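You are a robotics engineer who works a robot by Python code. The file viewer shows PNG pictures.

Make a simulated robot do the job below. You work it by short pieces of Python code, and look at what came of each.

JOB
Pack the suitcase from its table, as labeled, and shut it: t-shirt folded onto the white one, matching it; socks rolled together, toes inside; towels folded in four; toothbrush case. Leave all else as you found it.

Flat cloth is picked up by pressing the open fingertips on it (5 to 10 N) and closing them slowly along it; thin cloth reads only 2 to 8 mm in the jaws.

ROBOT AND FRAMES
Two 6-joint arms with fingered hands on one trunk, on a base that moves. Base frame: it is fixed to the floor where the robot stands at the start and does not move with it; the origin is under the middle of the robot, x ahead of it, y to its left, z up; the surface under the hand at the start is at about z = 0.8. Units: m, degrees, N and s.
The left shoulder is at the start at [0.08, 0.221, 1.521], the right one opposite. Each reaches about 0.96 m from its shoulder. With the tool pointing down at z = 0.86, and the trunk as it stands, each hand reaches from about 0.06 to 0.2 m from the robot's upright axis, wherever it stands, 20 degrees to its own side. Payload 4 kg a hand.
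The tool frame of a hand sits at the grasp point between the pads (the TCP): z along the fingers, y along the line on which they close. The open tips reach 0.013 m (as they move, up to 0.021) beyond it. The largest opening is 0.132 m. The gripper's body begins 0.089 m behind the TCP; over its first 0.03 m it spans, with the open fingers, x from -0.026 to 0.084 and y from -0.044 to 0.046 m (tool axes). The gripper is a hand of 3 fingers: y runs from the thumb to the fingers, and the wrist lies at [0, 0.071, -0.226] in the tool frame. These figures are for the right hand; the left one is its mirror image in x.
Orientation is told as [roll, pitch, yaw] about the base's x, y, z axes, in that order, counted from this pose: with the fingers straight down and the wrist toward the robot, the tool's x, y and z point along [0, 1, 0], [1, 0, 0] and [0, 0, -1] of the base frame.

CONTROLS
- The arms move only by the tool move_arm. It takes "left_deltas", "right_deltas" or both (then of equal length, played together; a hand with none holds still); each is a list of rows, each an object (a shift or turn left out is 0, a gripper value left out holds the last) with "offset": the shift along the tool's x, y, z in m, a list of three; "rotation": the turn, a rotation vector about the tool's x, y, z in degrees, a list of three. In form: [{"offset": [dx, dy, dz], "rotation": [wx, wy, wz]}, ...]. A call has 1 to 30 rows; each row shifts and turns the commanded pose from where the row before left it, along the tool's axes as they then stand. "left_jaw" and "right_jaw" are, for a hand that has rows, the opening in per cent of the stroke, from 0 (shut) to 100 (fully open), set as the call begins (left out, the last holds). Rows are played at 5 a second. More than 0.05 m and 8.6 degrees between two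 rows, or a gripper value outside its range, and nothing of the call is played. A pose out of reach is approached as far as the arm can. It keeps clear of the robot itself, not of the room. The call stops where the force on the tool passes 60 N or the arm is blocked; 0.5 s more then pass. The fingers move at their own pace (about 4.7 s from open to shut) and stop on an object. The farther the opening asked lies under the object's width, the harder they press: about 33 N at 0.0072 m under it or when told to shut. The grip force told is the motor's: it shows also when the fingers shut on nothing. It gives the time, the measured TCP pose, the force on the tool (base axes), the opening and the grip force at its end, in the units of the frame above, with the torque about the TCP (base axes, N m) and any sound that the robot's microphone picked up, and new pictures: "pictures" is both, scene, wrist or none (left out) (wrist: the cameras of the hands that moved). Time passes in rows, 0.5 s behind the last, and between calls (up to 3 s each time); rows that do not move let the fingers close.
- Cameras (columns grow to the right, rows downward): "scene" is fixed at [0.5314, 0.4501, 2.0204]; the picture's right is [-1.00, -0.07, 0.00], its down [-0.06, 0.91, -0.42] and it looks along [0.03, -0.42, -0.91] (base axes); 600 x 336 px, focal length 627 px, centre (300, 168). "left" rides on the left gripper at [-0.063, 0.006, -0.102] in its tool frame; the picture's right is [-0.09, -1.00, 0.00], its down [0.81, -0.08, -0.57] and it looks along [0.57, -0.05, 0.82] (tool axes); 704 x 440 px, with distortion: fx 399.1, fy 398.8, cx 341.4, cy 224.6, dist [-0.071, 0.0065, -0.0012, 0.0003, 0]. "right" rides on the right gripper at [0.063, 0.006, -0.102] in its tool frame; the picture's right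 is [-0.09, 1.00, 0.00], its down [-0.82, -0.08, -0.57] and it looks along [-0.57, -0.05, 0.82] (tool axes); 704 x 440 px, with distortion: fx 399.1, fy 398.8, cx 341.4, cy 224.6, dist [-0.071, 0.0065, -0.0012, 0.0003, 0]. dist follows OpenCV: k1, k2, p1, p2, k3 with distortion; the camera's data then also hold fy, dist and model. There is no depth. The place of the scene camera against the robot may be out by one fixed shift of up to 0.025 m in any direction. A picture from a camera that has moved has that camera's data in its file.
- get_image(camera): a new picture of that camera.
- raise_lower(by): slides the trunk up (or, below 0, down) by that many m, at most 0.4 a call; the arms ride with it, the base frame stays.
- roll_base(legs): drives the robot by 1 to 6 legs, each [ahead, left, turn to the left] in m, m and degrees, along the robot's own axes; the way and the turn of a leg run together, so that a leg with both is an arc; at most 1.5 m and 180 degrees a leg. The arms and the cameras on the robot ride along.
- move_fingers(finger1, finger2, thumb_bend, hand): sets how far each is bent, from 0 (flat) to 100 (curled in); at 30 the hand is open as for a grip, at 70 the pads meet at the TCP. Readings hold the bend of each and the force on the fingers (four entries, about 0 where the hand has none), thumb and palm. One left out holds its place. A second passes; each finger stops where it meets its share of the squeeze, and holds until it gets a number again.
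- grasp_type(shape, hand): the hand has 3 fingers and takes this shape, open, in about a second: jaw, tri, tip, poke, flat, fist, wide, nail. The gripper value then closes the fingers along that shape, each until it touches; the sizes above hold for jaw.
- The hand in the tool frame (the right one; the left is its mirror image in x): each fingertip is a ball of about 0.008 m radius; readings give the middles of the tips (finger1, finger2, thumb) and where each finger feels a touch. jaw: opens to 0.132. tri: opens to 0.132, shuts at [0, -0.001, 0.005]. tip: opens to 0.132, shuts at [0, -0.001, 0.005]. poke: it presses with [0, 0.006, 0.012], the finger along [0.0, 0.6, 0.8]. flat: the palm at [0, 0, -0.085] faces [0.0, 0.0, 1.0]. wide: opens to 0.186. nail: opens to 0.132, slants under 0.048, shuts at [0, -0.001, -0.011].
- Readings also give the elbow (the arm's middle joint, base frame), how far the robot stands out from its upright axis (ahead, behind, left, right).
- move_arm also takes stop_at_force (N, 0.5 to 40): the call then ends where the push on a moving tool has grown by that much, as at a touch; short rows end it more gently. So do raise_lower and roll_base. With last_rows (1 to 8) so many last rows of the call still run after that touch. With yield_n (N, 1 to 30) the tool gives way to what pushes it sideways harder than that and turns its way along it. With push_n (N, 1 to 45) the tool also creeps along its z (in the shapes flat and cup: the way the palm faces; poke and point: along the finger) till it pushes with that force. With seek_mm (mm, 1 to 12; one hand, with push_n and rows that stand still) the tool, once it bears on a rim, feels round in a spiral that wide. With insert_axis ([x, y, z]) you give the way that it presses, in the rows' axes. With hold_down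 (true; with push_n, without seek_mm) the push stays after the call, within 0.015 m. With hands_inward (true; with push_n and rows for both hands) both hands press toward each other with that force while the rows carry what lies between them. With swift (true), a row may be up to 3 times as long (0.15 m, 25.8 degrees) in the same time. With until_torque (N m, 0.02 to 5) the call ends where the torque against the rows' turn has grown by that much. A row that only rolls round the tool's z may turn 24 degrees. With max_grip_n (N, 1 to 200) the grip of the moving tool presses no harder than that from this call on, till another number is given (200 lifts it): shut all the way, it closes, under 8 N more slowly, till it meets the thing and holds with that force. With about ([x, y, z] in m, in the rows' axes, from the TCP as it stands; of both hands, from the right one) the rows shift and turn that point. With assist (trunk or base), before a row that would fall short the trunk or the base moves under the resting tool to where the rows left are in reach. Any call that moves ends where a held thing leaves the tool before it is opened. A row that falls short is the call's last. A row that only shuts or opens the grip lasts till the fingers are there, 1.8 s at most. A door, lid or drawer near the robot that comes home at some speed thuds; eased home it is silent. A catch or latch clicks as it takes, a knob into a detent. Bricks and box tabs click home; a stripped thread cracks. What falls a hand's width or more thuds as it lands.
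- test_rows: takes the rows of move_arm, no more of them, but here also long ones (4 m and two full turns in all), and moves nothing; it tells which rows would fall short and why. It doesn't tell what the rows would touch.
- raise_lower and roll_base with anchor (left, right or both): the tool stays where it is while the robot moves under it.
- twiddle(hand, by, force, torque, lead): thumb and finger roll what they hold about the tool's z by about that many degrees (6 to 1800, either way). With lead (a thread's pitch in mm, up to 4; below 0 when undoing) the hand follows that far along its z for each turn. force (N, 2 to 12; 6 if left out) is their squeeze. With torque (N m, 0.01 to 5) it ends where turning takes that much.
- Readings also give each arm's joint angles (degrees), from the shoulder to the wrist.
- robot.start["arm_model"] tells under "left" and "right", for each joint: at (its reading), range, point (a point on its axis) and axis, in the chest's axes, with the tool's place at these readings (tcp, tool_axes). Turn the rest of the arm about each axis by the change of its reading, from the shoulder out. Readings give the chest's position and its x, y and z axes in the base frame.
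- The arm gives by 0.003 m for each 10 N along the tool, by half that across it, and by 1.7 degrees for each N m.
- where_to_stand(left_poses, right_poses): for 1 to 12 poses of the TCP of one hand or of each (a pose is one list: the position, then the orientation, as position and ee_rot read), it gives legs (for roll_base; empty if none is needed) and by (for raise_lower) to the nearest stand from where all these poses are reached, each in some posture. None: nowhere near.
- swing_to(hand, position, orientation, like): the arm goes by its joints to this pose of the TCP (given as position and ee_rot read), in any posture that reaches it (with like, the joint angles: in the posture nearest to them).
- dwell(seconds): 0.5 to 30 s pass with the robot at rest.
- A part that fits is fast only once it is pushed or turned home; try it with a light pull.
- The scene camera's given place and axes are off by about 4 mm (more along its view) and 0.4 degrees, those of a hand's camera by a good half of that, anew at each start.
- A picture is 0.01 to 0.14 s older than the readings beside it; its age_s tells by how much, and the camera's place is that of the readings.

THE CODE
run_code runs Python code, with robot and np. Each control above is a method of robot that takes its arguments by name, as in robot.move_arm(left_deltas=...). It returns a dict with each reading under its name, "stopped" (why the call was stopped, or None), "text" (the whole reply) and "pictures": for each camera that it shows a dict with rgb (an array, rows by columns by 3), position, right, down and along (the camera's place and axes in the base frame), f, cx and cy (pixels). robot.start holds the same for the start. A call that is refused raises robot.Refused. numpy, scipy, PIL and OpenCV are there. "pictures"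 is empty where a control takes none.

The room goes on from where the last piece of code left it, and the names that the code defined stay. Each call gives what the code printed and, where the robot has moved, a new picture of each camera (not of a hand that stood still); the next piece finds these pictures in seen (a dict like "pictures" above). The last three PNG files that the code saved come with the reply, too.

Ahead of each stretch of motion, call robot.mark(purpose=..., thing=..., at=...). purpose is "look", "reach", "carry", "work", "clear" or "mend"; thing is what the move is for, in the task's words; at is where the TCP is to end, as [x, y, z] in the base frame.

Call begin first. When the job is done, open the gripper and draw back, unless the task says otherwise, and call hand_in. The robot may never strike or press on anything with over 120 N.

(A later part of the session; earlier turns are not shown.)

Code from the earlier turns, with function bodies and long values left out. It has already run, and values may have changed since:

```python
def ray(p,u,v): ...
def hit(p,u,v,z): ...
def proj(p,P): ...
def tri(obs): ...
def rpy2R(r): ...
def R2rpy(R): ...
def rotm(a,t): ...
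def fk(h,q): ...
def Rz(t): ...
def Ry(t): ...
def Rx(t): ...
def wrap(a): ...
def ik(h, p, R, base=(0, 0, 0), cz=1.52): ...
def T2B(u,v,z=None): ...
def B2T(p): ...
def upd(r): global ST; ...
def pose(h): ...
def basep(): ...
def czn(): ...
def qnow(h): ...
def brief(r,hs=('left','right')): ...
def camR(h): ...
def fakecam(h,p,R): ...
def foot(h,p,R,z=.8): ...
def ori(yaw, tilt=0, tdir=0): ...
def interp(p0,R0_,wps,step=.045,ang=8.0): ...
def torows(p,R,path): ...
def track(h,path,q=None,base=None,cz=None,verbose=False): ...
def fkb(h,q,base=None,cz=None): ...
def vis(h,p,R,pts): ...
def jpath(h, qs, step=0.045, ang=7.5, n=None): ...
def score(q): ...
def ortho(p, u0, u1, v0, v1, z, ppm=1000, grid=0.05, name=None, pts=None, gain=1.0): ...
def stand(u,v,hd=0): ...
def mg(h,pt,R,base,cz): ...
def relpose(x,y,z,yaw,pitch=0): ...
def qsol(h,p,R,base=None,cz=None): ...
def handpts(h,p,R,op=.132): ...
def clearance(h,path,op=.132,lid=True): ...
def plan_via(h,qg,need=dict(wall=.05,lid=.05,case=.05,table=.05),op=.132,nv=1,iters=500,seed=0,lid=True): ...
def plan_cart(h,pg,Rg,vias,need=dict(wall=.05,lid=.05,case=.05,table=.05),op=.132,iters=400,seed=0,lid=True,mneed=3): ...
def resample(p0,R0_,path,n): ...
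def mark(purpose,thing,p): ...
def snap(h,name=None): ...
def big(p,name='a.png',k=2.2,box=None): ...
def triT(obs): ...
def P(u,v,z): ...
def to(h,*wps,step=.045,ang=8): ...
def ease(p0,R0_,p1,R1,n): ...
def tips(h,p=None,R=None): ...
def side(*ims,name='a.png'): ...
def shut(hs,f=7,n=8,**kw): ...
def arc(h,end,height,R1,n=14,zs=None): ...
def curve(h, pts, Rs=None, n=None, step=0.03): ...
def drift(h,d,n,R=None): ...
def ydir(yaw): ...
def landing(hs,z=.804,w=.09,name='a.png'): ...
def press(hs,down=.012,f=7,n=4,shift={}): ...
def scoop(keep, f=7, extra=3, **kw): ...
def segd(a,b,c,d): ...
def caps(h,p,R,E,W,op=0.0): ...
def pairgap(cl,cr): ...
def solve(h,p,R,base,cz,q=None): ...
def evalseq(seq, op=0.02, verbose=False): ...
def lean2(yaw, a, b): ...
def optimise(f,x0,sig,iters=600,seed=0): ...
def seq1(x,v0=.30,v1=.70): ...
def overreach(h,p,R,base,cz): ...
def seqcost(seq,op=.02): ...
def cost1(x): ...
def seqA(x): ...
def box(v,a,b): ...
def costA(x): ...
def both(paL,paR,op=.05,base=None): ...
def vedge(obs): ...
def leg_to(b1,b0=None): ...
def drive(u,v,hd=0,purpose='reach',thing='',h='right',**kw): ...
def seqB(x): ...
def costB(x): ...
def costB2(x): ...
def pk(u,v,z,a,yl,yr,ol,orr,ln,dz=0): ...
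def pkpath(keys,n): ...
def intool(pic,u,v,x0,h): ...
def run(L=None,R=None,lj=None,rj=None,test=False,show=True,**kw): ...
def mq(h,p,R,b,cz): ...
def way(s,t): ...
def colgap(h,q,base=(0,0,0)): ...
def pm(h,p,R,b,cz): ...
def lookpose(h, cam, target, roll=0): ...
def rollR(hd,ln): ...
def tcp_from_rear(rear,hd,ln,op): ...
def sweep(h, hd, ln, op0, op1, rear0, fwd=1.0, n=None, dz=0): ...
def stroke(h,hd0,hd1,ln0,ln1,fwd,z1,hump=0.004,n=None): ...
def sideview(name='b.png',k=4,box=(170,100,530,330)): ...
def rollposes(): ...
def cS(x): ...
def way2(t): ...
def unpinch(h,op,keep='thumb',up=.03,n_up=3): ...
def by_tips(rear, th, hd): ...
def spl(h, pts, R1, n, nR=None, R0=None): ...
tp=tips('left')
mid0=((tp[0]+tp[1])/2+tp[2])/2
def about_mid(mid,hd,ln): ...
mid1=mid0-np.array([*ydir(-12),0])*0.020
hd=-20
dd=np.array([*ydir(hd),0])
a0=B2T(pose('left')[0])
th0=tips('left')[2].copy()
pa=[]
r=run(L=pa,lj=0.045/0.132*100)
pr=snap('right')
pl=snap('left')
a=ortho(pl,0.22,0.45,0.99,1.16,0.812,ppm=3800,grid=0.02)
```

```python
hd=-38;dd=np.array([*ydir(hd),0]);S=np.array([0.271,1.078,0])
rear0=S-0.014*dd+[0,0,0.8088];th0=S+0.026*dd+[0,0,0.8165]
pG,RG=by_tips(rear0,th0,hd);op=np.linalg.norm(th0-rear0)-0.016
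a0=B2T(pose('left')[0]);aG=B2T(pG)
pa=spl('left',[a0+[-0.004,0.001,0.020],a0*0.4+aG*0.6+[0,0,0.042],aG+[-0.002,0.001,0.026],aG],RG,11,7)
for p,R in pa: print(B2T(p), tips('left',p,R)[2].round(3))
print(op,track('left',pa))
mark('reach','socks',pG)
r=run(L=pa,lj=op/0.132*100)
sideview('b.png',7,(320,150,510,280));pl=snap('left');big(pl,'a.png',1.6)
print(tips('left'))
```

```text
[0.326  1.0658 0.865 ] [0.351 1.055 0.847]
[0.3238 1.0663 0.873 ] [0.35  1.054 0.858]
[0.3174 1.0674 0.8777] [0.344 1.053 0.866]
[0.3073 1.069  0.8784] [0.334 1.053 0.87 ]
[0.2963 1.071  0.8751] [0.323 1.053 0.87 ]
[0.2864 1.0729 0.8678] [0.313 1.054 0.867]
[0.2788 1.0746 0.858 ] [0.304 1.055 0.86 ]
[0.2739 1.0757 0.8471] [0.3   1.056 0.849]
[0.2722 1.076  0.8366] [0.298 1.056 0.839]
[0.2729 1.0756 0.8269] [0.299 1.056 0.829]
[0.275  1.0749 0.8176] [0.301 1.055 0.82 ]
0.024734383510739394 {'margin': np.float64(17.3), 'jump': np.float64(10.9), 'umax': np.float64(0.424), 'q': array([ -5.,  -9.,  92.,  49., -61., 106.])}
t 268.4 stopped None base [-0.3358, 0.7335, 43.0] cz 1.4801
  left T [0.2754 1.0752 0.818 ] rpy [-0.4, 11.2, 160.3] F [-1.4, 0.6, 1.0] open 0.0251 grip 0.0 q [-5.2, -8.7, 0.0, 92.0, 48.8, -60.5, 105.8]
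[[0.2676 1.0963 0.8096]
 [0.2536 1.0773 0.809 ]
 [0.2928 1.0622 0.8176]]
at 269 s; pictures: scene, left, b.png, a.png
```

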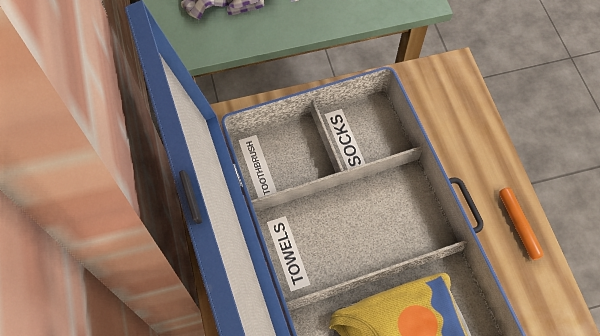

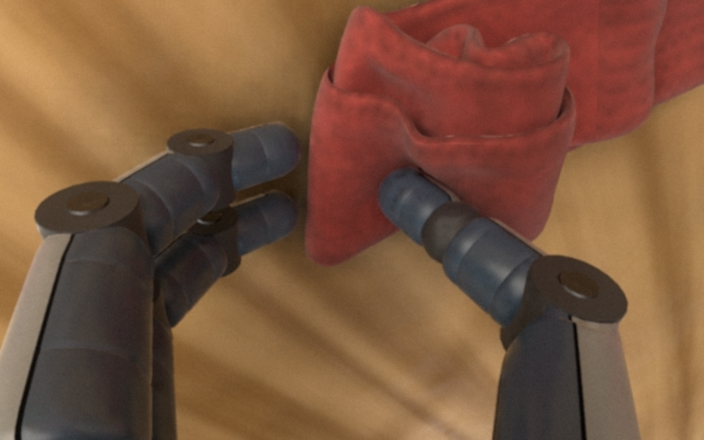

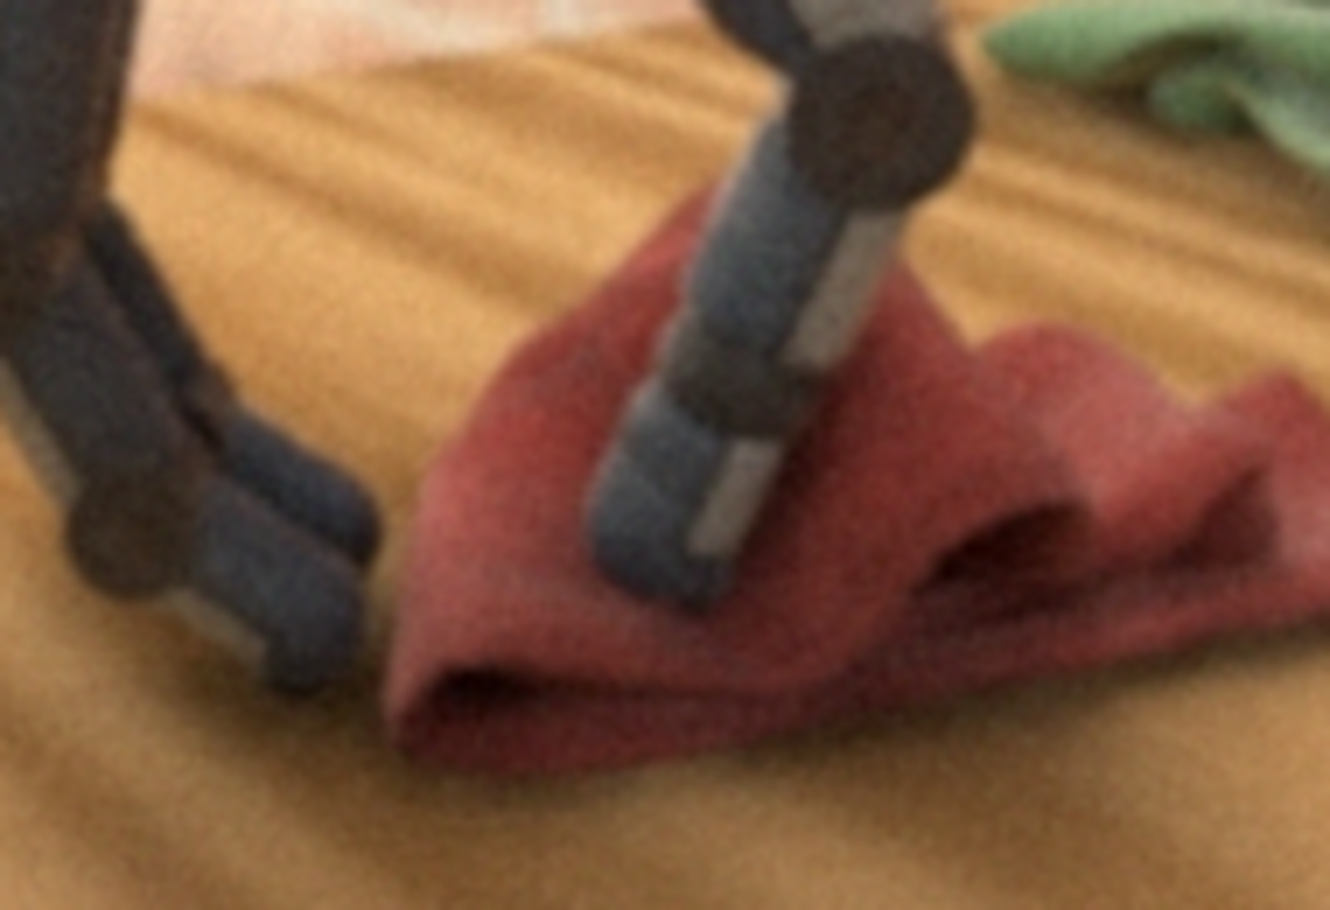

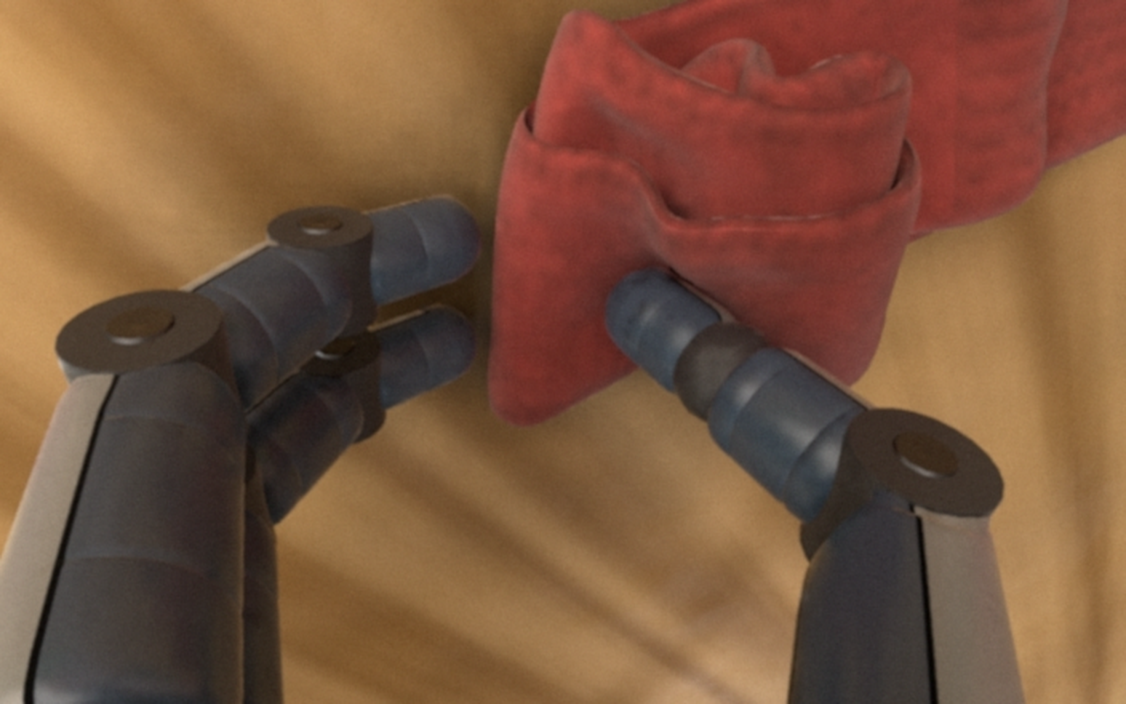

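```python
n=5;pa=[]
th1=th0+[0,0,-0.0005]-dd*0.002
rear1=th1-dd*0.0155;rear1[2]=0.8092
for i in range(1,n+1):
    t=i/n;pa.append(by_tips(rear0+(rear1-rear0)*t,th0+(th1-th0)*t,hd))
pa+=[pa[-1]]*2
mark('work','socks',pa[-1][0])
r=run(L=pa,lj=0)
print(r['left_fingertips'])
a0=B2T(pose('left')[0])
aM=np.array([0.335,1.060,0.868]);RM=rollR(-24,-10)
pa=spl('left',[a0+[0.006,-0.002,0.022],a0*0.5+aM*0.5+[-0.002,0,0.017],aM],RM,8,8)
for p,R in pa[::2]: print(B2T(p))
mark('work','socks',pa[-1][0])
r=run(L=pa)
print(r['left_fingertips'])
sideview('b.png',6,(340,130,560,280));pl=snap('left');big(pl,'a.png',1.6)
print(tips('left'))
```

```text
t 270.7 stopped None base [-0.3358, 0.7335, 43.0] cz 1.4801
  left T [0.2817 1.0693 0.8174] rpy [0.3, 23.7, 160.3] F [-0.6, 0.3, 1.4] open 0.0 grip 20.2 q [0.5, -9.6, 0.0, 87.6, 66.5, -61.2, 90.6]
[[-0.0113, 0.0046, 0.0058], [0.0121, 0.0031, 0.005], [0.0003, -0.0121, 0.0041]]
[0.2833 1.0685 0.8264]
[0.2903 1.0669 0.8441]
[0.3048 1.0649 0.8588]
[0.3244 1.0618 0.8661]
t 273.1 stopped None base [-0.3358, 0.7335, 43.0] cz 1.4801
  left T [0.3362 1.0599 0.8677] rpy [-0.4, -9.9, 174.3] F [-0.6, 0.4, -0.7] open 0.0 grip 20.2 q [-20.2, 5.8, 0.0, 89.2, 14.8, -68.5, 148.9]
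[[-0.0113, 0.0046, 0.0058], [0.0121, 0.0031, 0.005], [0.0009, -0.01, 0.0035]]
[[0.3357 1.0725 0.8629]
 [0.3277 1.0505 0.8632]
 [0.3443 1.0554 0.8625]]
at 273 s; pictures: scene, left, b.png, a.png
```

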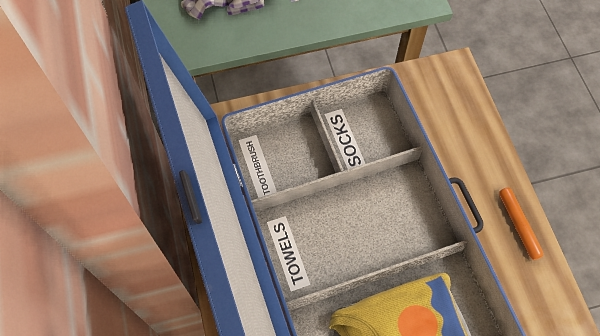

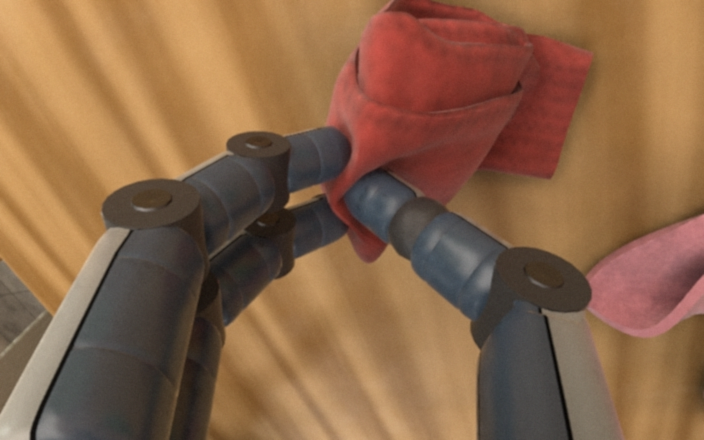

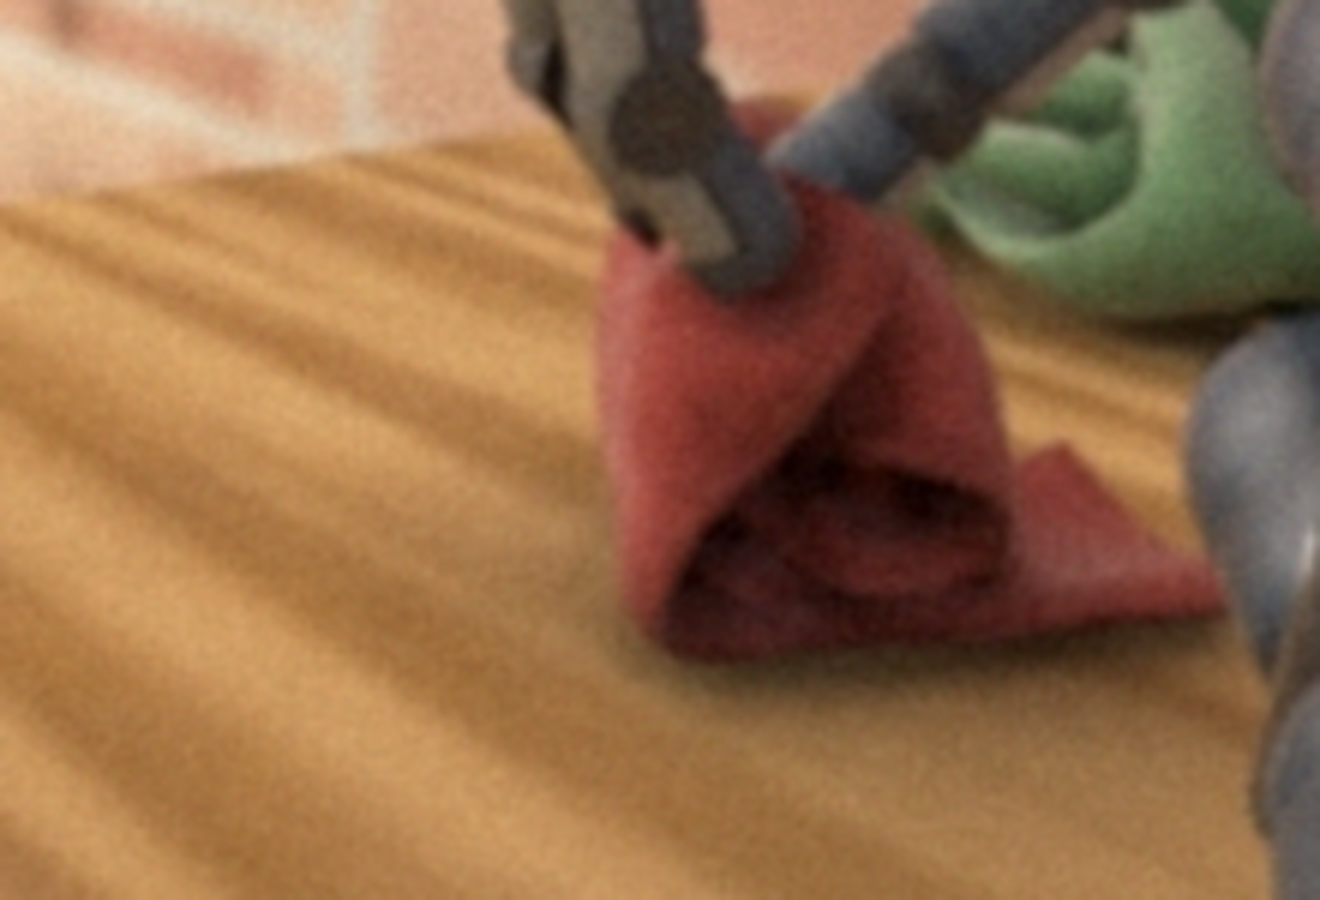

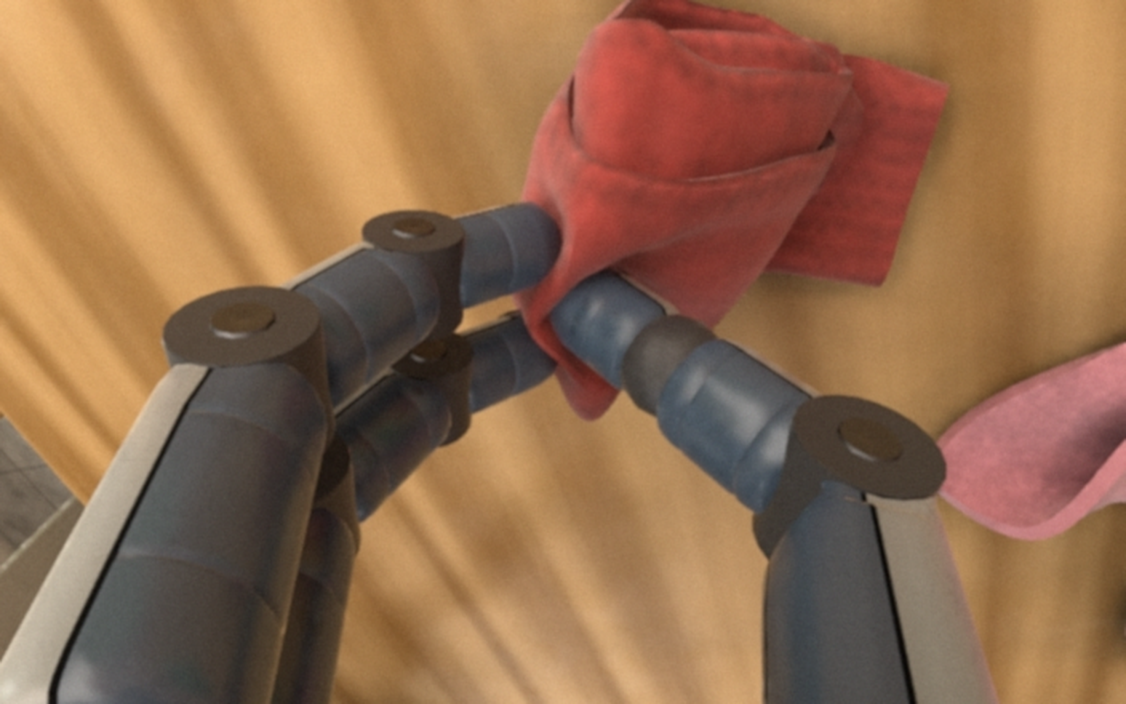

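```python
aE=np.array([0.404,1.050,0.834]);RE=rollR(-15,-36)
pa=spl('left',[(0.368,1.056,0.863),(0.393,1.052,0.849),aE],RE,8,7)
print(track('left',pa))
mark('work','socks',pa[-1][0])
r=run(L=pa)
print(r['left_fingertips'])
sideview('b.png',6,(380,130,600,280));pl=snap('left');big(pl,'a.png',1.6)
print(tips('left'))
```

```text
{'margin': -99, 'jump': np.float64(18.4), 'umax': np.float64(0.533), 'q': array([-25.,  43.,  25.,   1., -64., 165.])}
t 275.4 stopped None base [-0.3358, 0.7335, 43.0] cz 1.4801
  left T [0.4021 1.05   0.8364] rpy [0.6, -36.0, -177.3] F [0.1, 0.9, 2.2] open 0.0 grip 19.8 q [-25.4, 46.7, 0.0, 16.3, 1.7, -59.1, 164.4]
[[-0.0119, 0.0048, 0.0059], [0.0121, 0.0031, 0.005], [0.0009, -0.01, 0.0035]]
[[0.3981 1.0634 0.8343]
 [0.3937 1.0398 0.8343]
 [0.4077 1.0475 0.8277]]
at 275 s; pictures: scene, left, b.png, a.png
```

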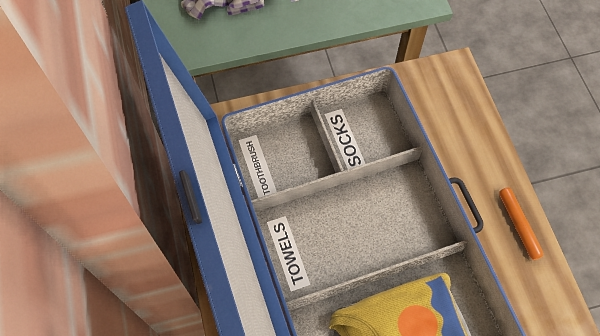

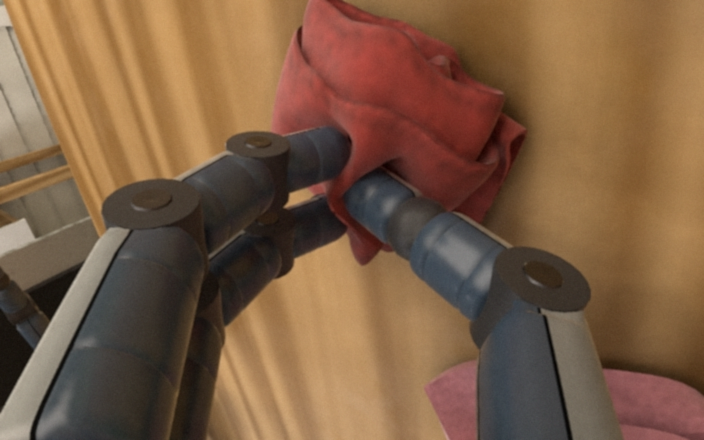

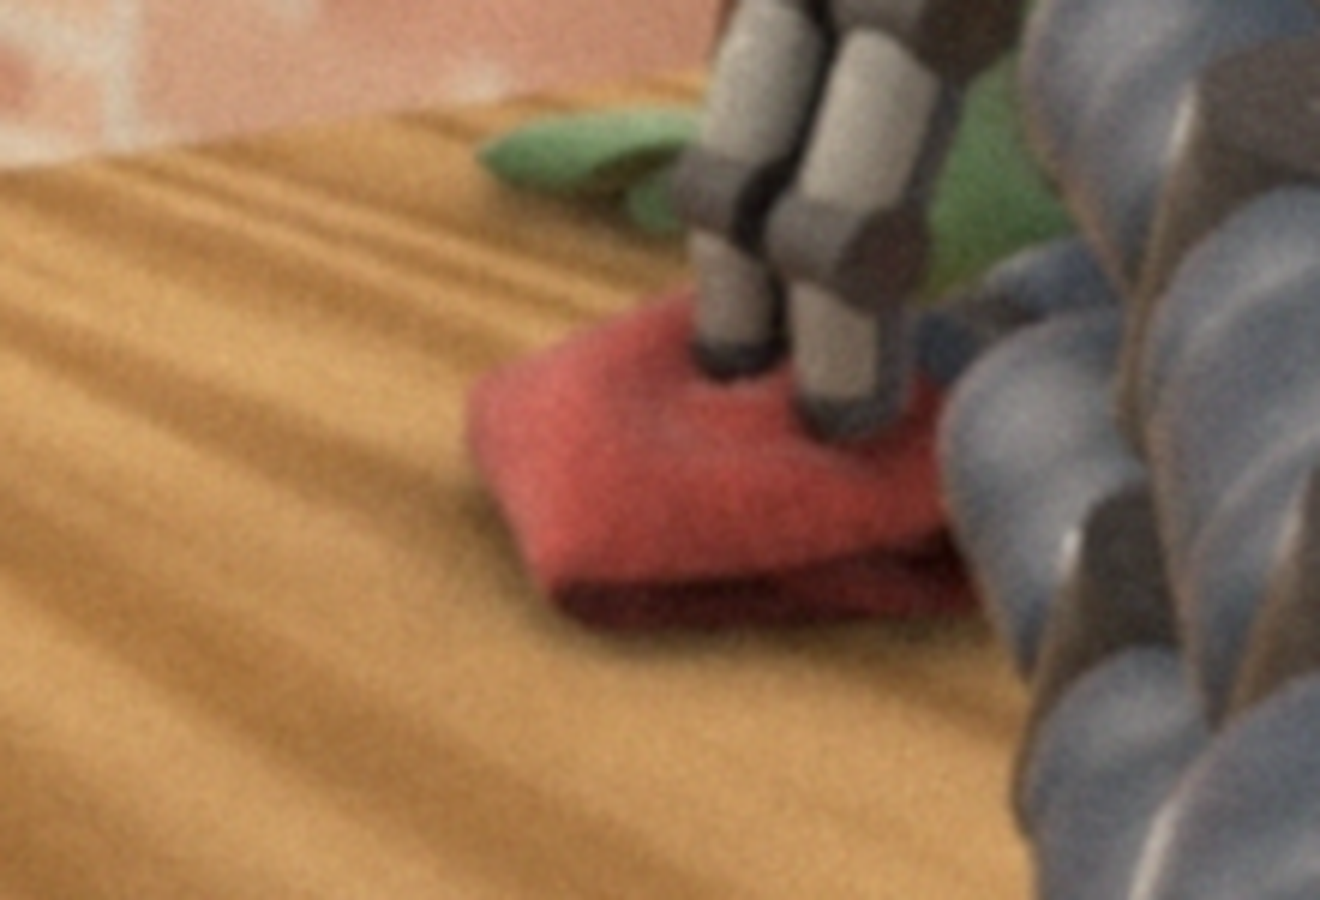

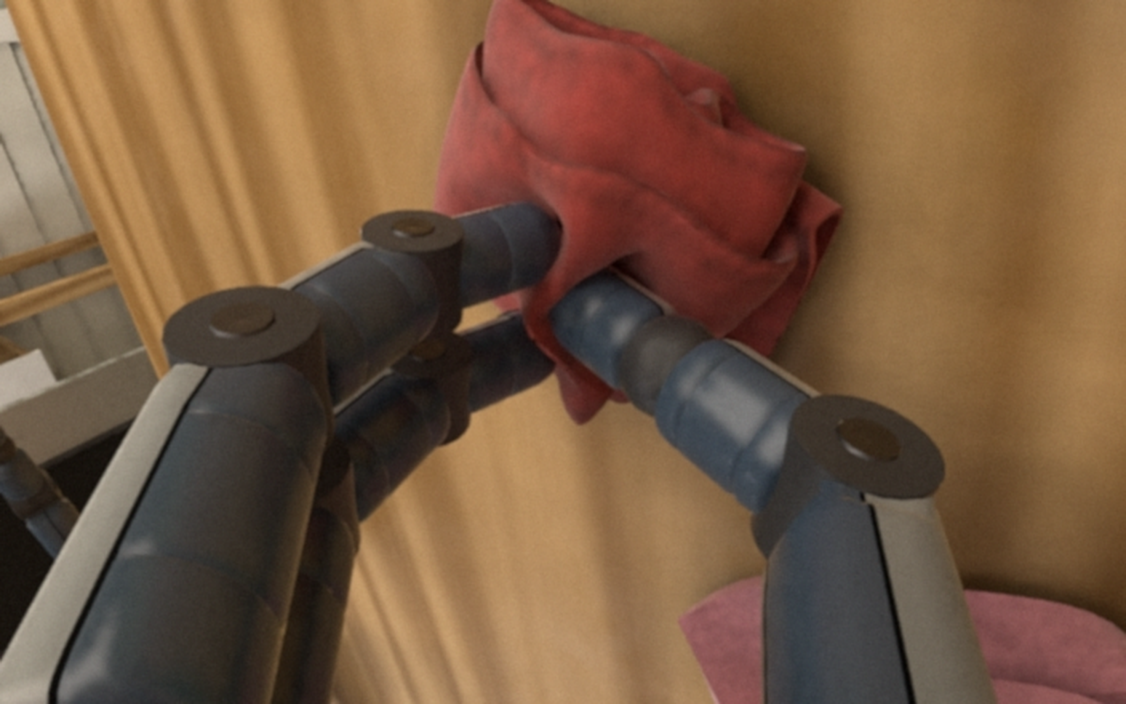

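```python
a0=B2T(pose('left')[0])
aE=np.array([0.392,1.052,0.890]);RE=rollR(-18,0)
pa=spl('left',[a0+[-0.001,0,0.004],a0+[-0.002,0,0.012],a0+[-0.005,0.001,0.03],aE],RE,11,11)
p0,R0_=pose('left')
print(track('left',pa[1:]))
mark('clear','socks',pa[-1][0])
r=run(L=pa,lj=0.07/0.132*100)
sideview('b.png',6,(380,130,600,280));pl=snap('left');big(pl,'a.png',1.6)
print(tips('left'))
```

```text
{'margin': np.float64(9.1), 'jump': np.float64(28.2), 'umax': np.float64(0.509), 'q': array([-20.,   9.,  88.,  17., -60., 153.])}
t 278.0 stopped None base [-0.3358, 0.7335, 43.0] cz 1.4801
  left T [0.3918 1.052  0.8898] rpy [-0.2, -0.3, -179.9] F [-0.8, 1.4, -1.2] open 0.0701 grip 0.1 q [-20.2, 8.7, 0.0, 87.8, 16.5, -60.1, 153.5]
[[0.3554 1.0765 0.8853]
 [0.3478 1.0541 0.8853]
 [0.4336 1.0383 0.8859]]
at 278 s; pictures: scene, left, b.png, a.png
```

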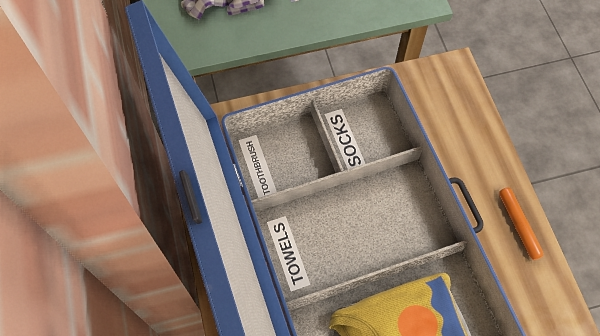

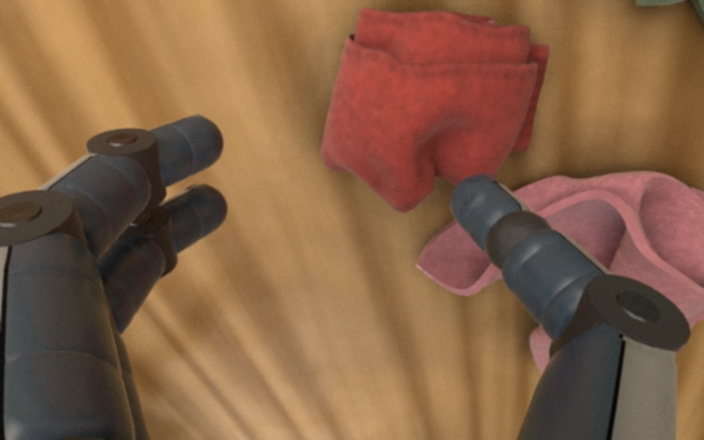

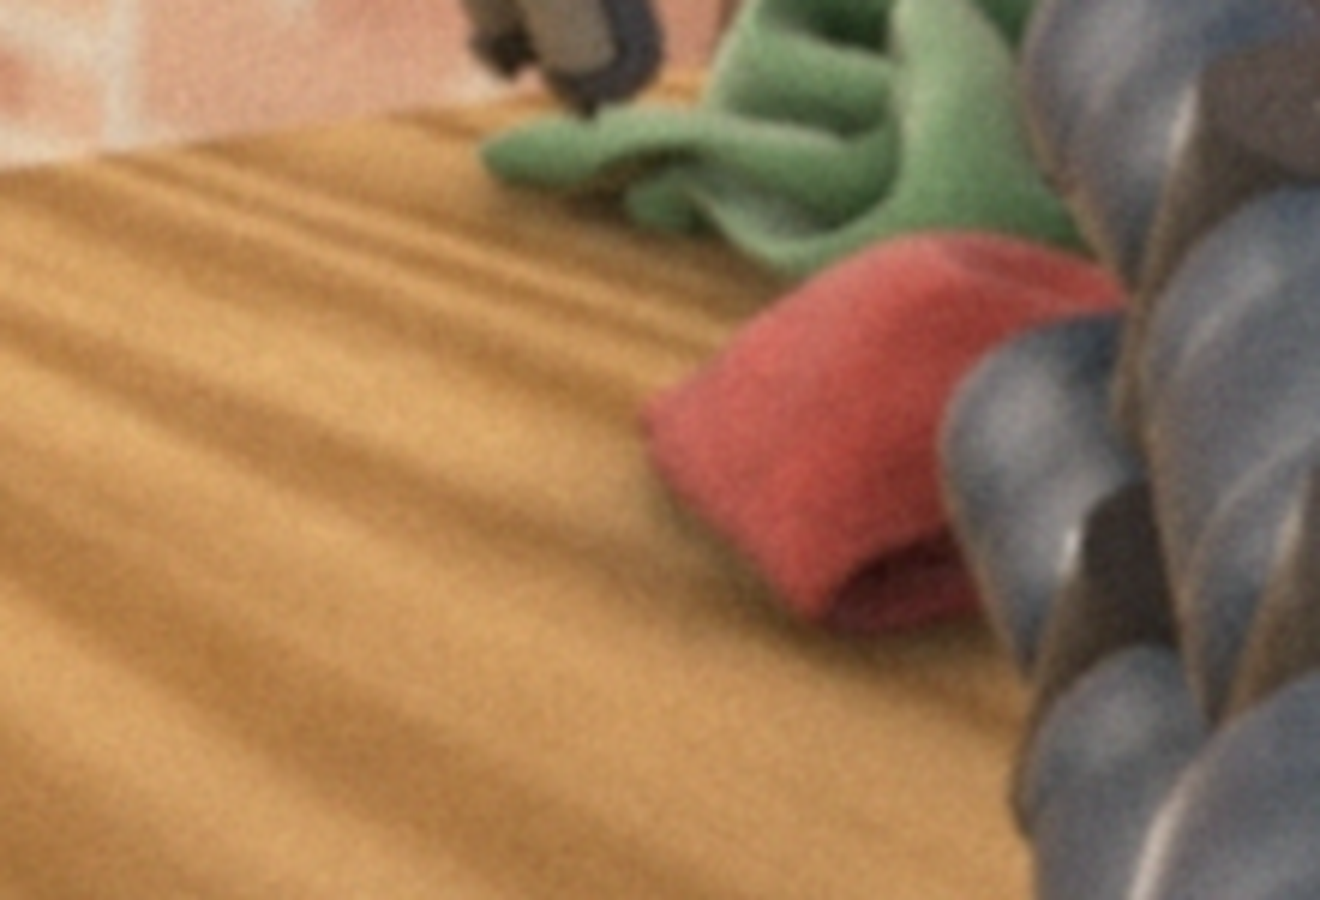

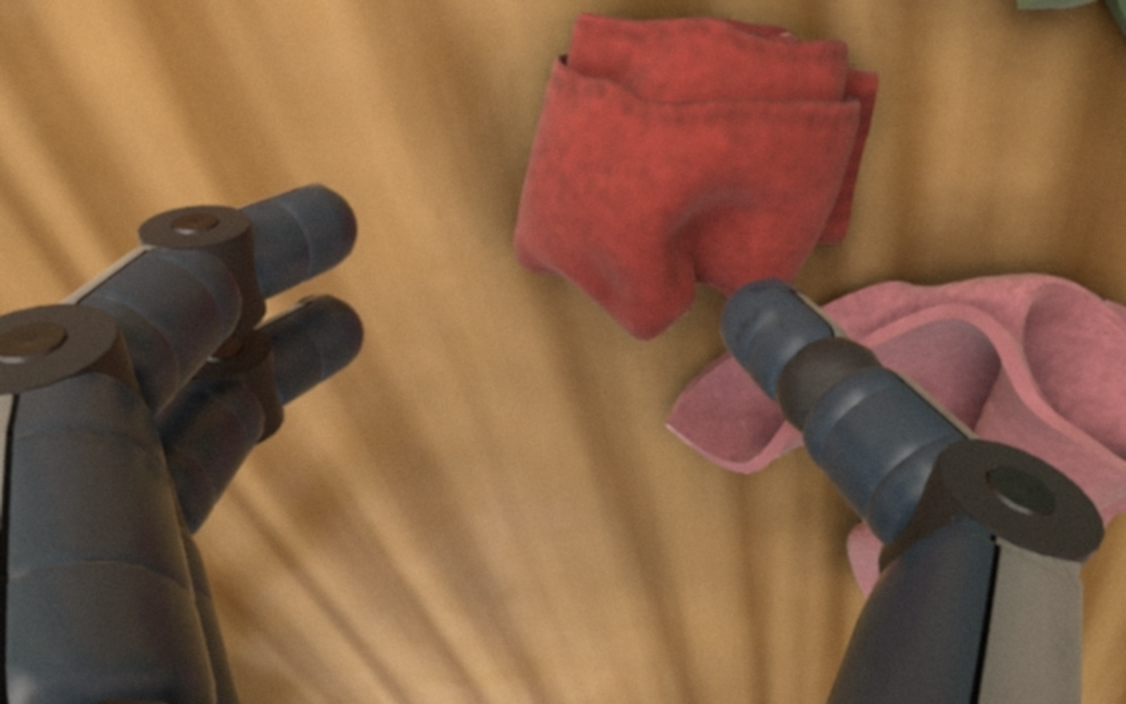

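```python
pr=snap('right');pl=snap('left')
a=ortho(pl,0.32,0.52,0.96,1.14,0.82,ppm=4500,grid=0.02)
a.save('a.png')
print('rear near',triT([(pl,323,158),(pr,380+805/6,130+610/6)]))
print('rear far B',triT([(pl,348,38),(pr,380+645/6,130+420/6)]))
big(pr,'b.png',1.6)
print(B2T(np.array(pr['position'])), B2T(pose('right')[0]))
```

```text
rear near (array([0.3759, 1.0304, 0.8061]), [0.0013, 0.0013])
rear far B (array([0.4007, 1.0841, 0.8121]), [0.0012, 0.0012])
[0.1002 0.8389 0.9492] [0.1546 0.9368 0.9053]
at 278 s; pictures: a.png, b.png
```

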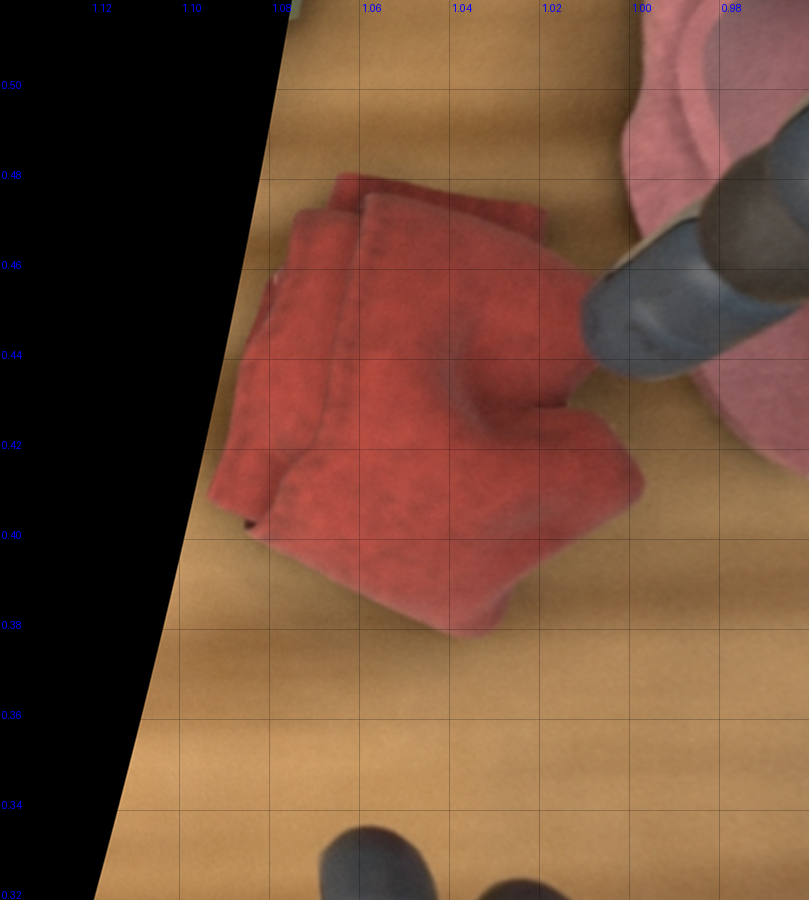

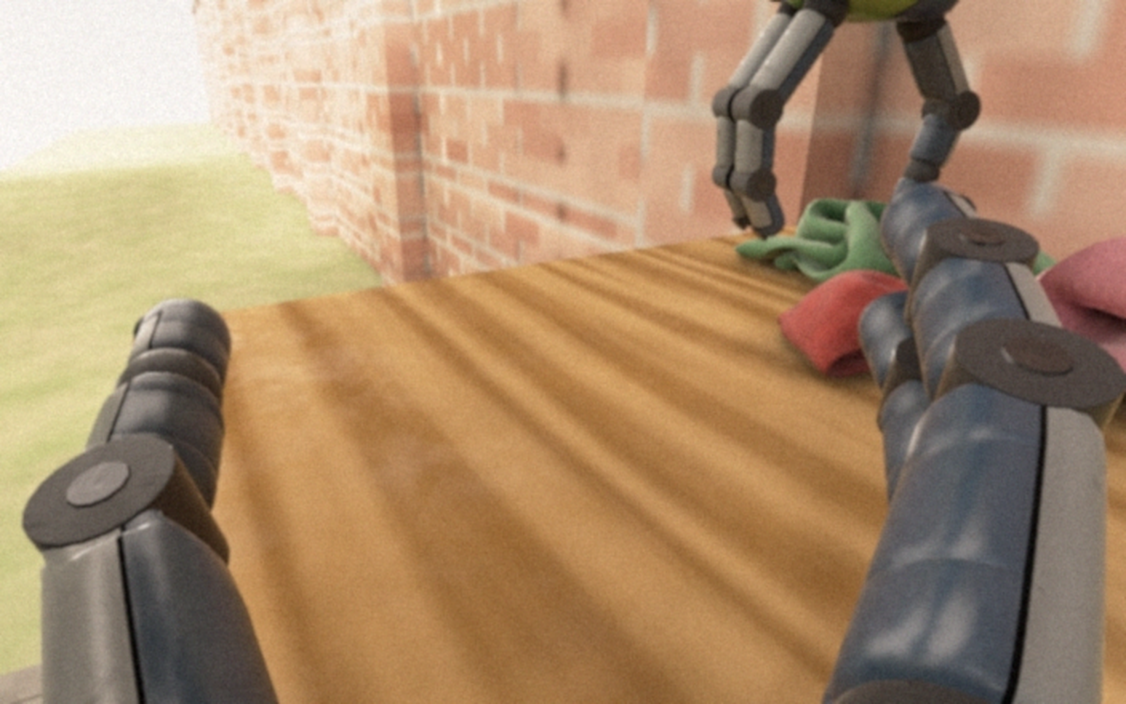

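```python
for cam in [(0.31,0.80,0.925),(0.33,0.81,0.93),(0.29,0.81,0.92)]:
    p,R=lookpose('right',cam,(0.42,1.03,0.835))
    pa=ease(*pose('right'),p,R,10)
    print(cam,B2T(p),tips('right',p,R).round(3).tolist(),track('right',pa),both([pose('left')]*10,pa,0.132))
```

```text
(0.31, 0.8, 0.925) [0.3593 0.904  0.891 ] [[0.425, 0.873, 0.911], [0.43, 0.878, 0.887], [0.295, 0.942, 0.885]] {'margin': np.float64(15.1), 'jump': np.float64(11.9), 'umax': np.float64(0.439), 'q': array([  16.,    1.,   45.,   92., -100.,  -58.])} [0.153, 0.15, 0.146, 0.144, 0.132, 0.119, 0.11, 0.105, 0.104, 0.104]
(0.33, 0.81, 0.93) [0.3726 0.9153 0.8913] [[0.44, 0.889, 0.911], [0.445, 0.893, 0.887], [0.306, 0.949, 0.885]] {'margin': np.float64(14.7), 'jump': np.float64(12.1), 'umax': np.float64(0.453), 'q': array([  15.,    3.,   43.,   89., -100.,  -55.])} [0.153, 0.148, 0.142, 0.138, 0.126, 0.111, 0.101, 0.096, 0.095, 0.095]
(0.29, 0.81, 0.92) [0.3485 0.9098 0.8881] [[0.411, 0.873, 0.908], [0.417, 0.878, 0.884], [0.287, 0.953, 0.883]] {'margin': np.float64(20.5), 'jump': np.float64(10.5), 'umax': np.float64(0.429), 'q': array([ 12.,  -3.,  46.,  99., -95., -61.])} [0.153, 0.15, 0.147, 0.145, 0.131, 0.116, 0.105, 0.098, 0.095, 0.094]
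at 278 s; pictures: none, as the robot has not moved
```

```python
p,R=lookpose('right',(0.33,0.81,0.93),(0.42,1.03,0.835))
pa=ease(*pose('right'),p,R,10)
mark('look','socks',p)
r=run(R=pa)
pr=snap('right')
sideview('b.png',7,(250,140,450,300))
```

```text
t 280.8 stopped None base [-0.3358, 0.7335, 43.0] cz 1.4801
  right T [0.3721 0.9158 0.8908] rpy [102.9, -5.1, -4.8] F [0.1, -1.5, -1.4] open 0.1318 grip 0.0 q [15.3, 3.0, 0.0, 44.3, 89.0, -100.6, -54.7]
at 281 s; pictures: scene, right, b.png
```

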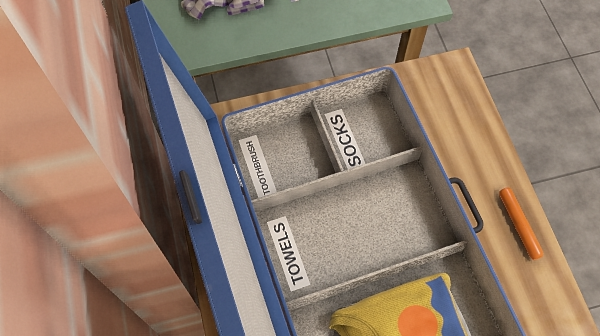

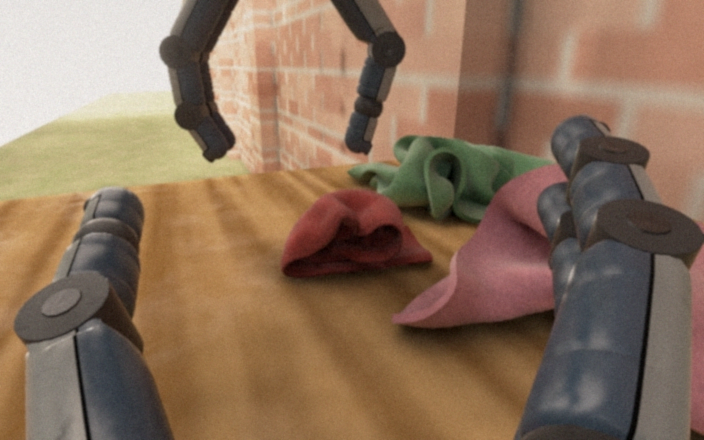

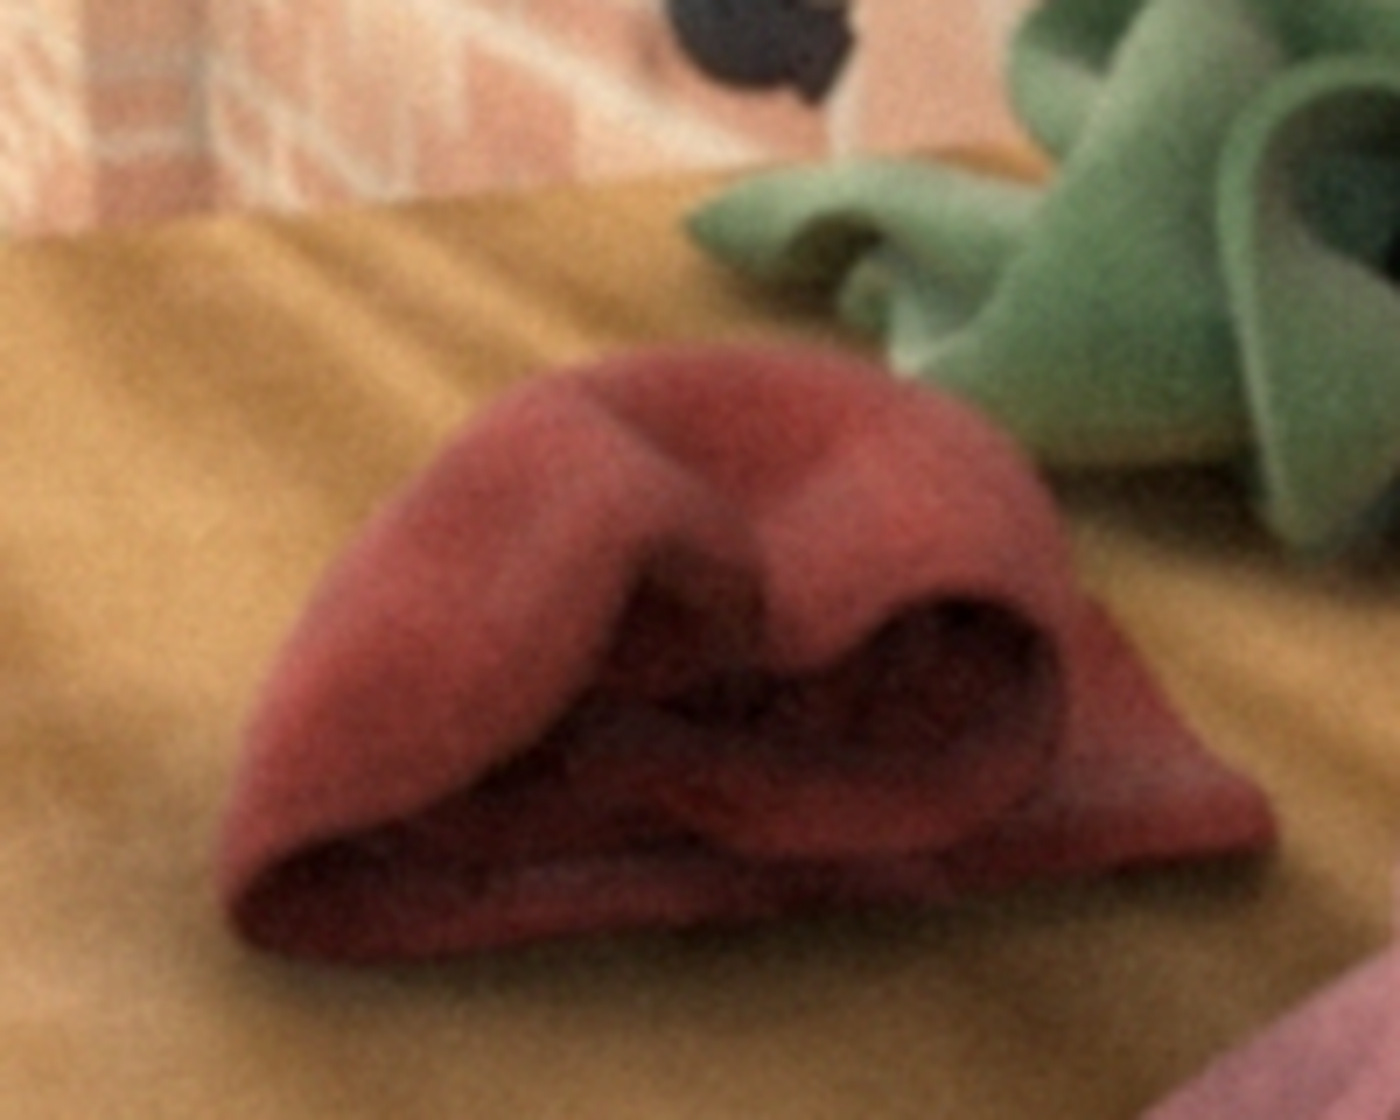

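```python
hd=-18;dd=np.array([*ydir(hd),0]);S=np.array([0.390,1.060,0])
rear0=S-0.014*dd+[0,0,0.8090];th0=S+0.096*dd+[0,0,0.826]
pG,RG=by_tips(rear0,th0,hd);op=np.linalg.norm(th0-rear0)-0.016
a0=B2T(pose('left')[0]);aG=B2T(pG)
pa=spl('left',[aG+[-0.008,0.002,0.055],aG+[0,0,0.025],aG],RG,8,5)
for p,R in pa: print(B2T(p))
print(op,track('left',pa),both(pa,[pose('right')]*8,0.132))
mark('reach','socks',pG)
r=run(L=pa,lj=op/0.132*100)
VE=(230,120,470,300)
sideview('b.png',5,VE);pl=snap('left');big(pl,'a.png',1.6)
print(tips('left'))
```

```text
[0.4033 1.0508 0.887 ]
[0.4139 1.0502 0.8827]
[0.4217 1.0494 0.8756]
[0.426  1.0485 0.8653]
[0.4279 1.0478 0.8536]
[0.4284 1.0474 0.8423]
[0.4285 1.0474 0.8321]
[0.4283 1.0476 0.8224]
0.09530588483993109 {'margin': np.float64(19.6), 'jump': np.float64(3.6), 'umax': np.float64(0.508), 'q': array([-19.,  11.,  71.,  29., -39., 141.])} [0.096, 0.098, 0.099, 0.1, 0.101, 0.102, 0.104, 0.101]
t 282.9 stopped None base [-0.3358, 0.7335, 43.0] cz 1.4801
  left T [0.4293 1.0482 0.8233] rpy [-0.1, 9.1, -179.7] F [-0.9, 0.0, 0.8] open 0.0952 grip 0.0 q [-19.3, 10.8, 0.0, 71.6, 28.4, -39.1, 141.2]
[[0.3815 1.0767 0.81  ]
 [0.3755 1.0533 0.8093]
 [0.4829 1.0309 0.8281]]
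at 283 s; pictures: scene, left, b.png, a.png
```

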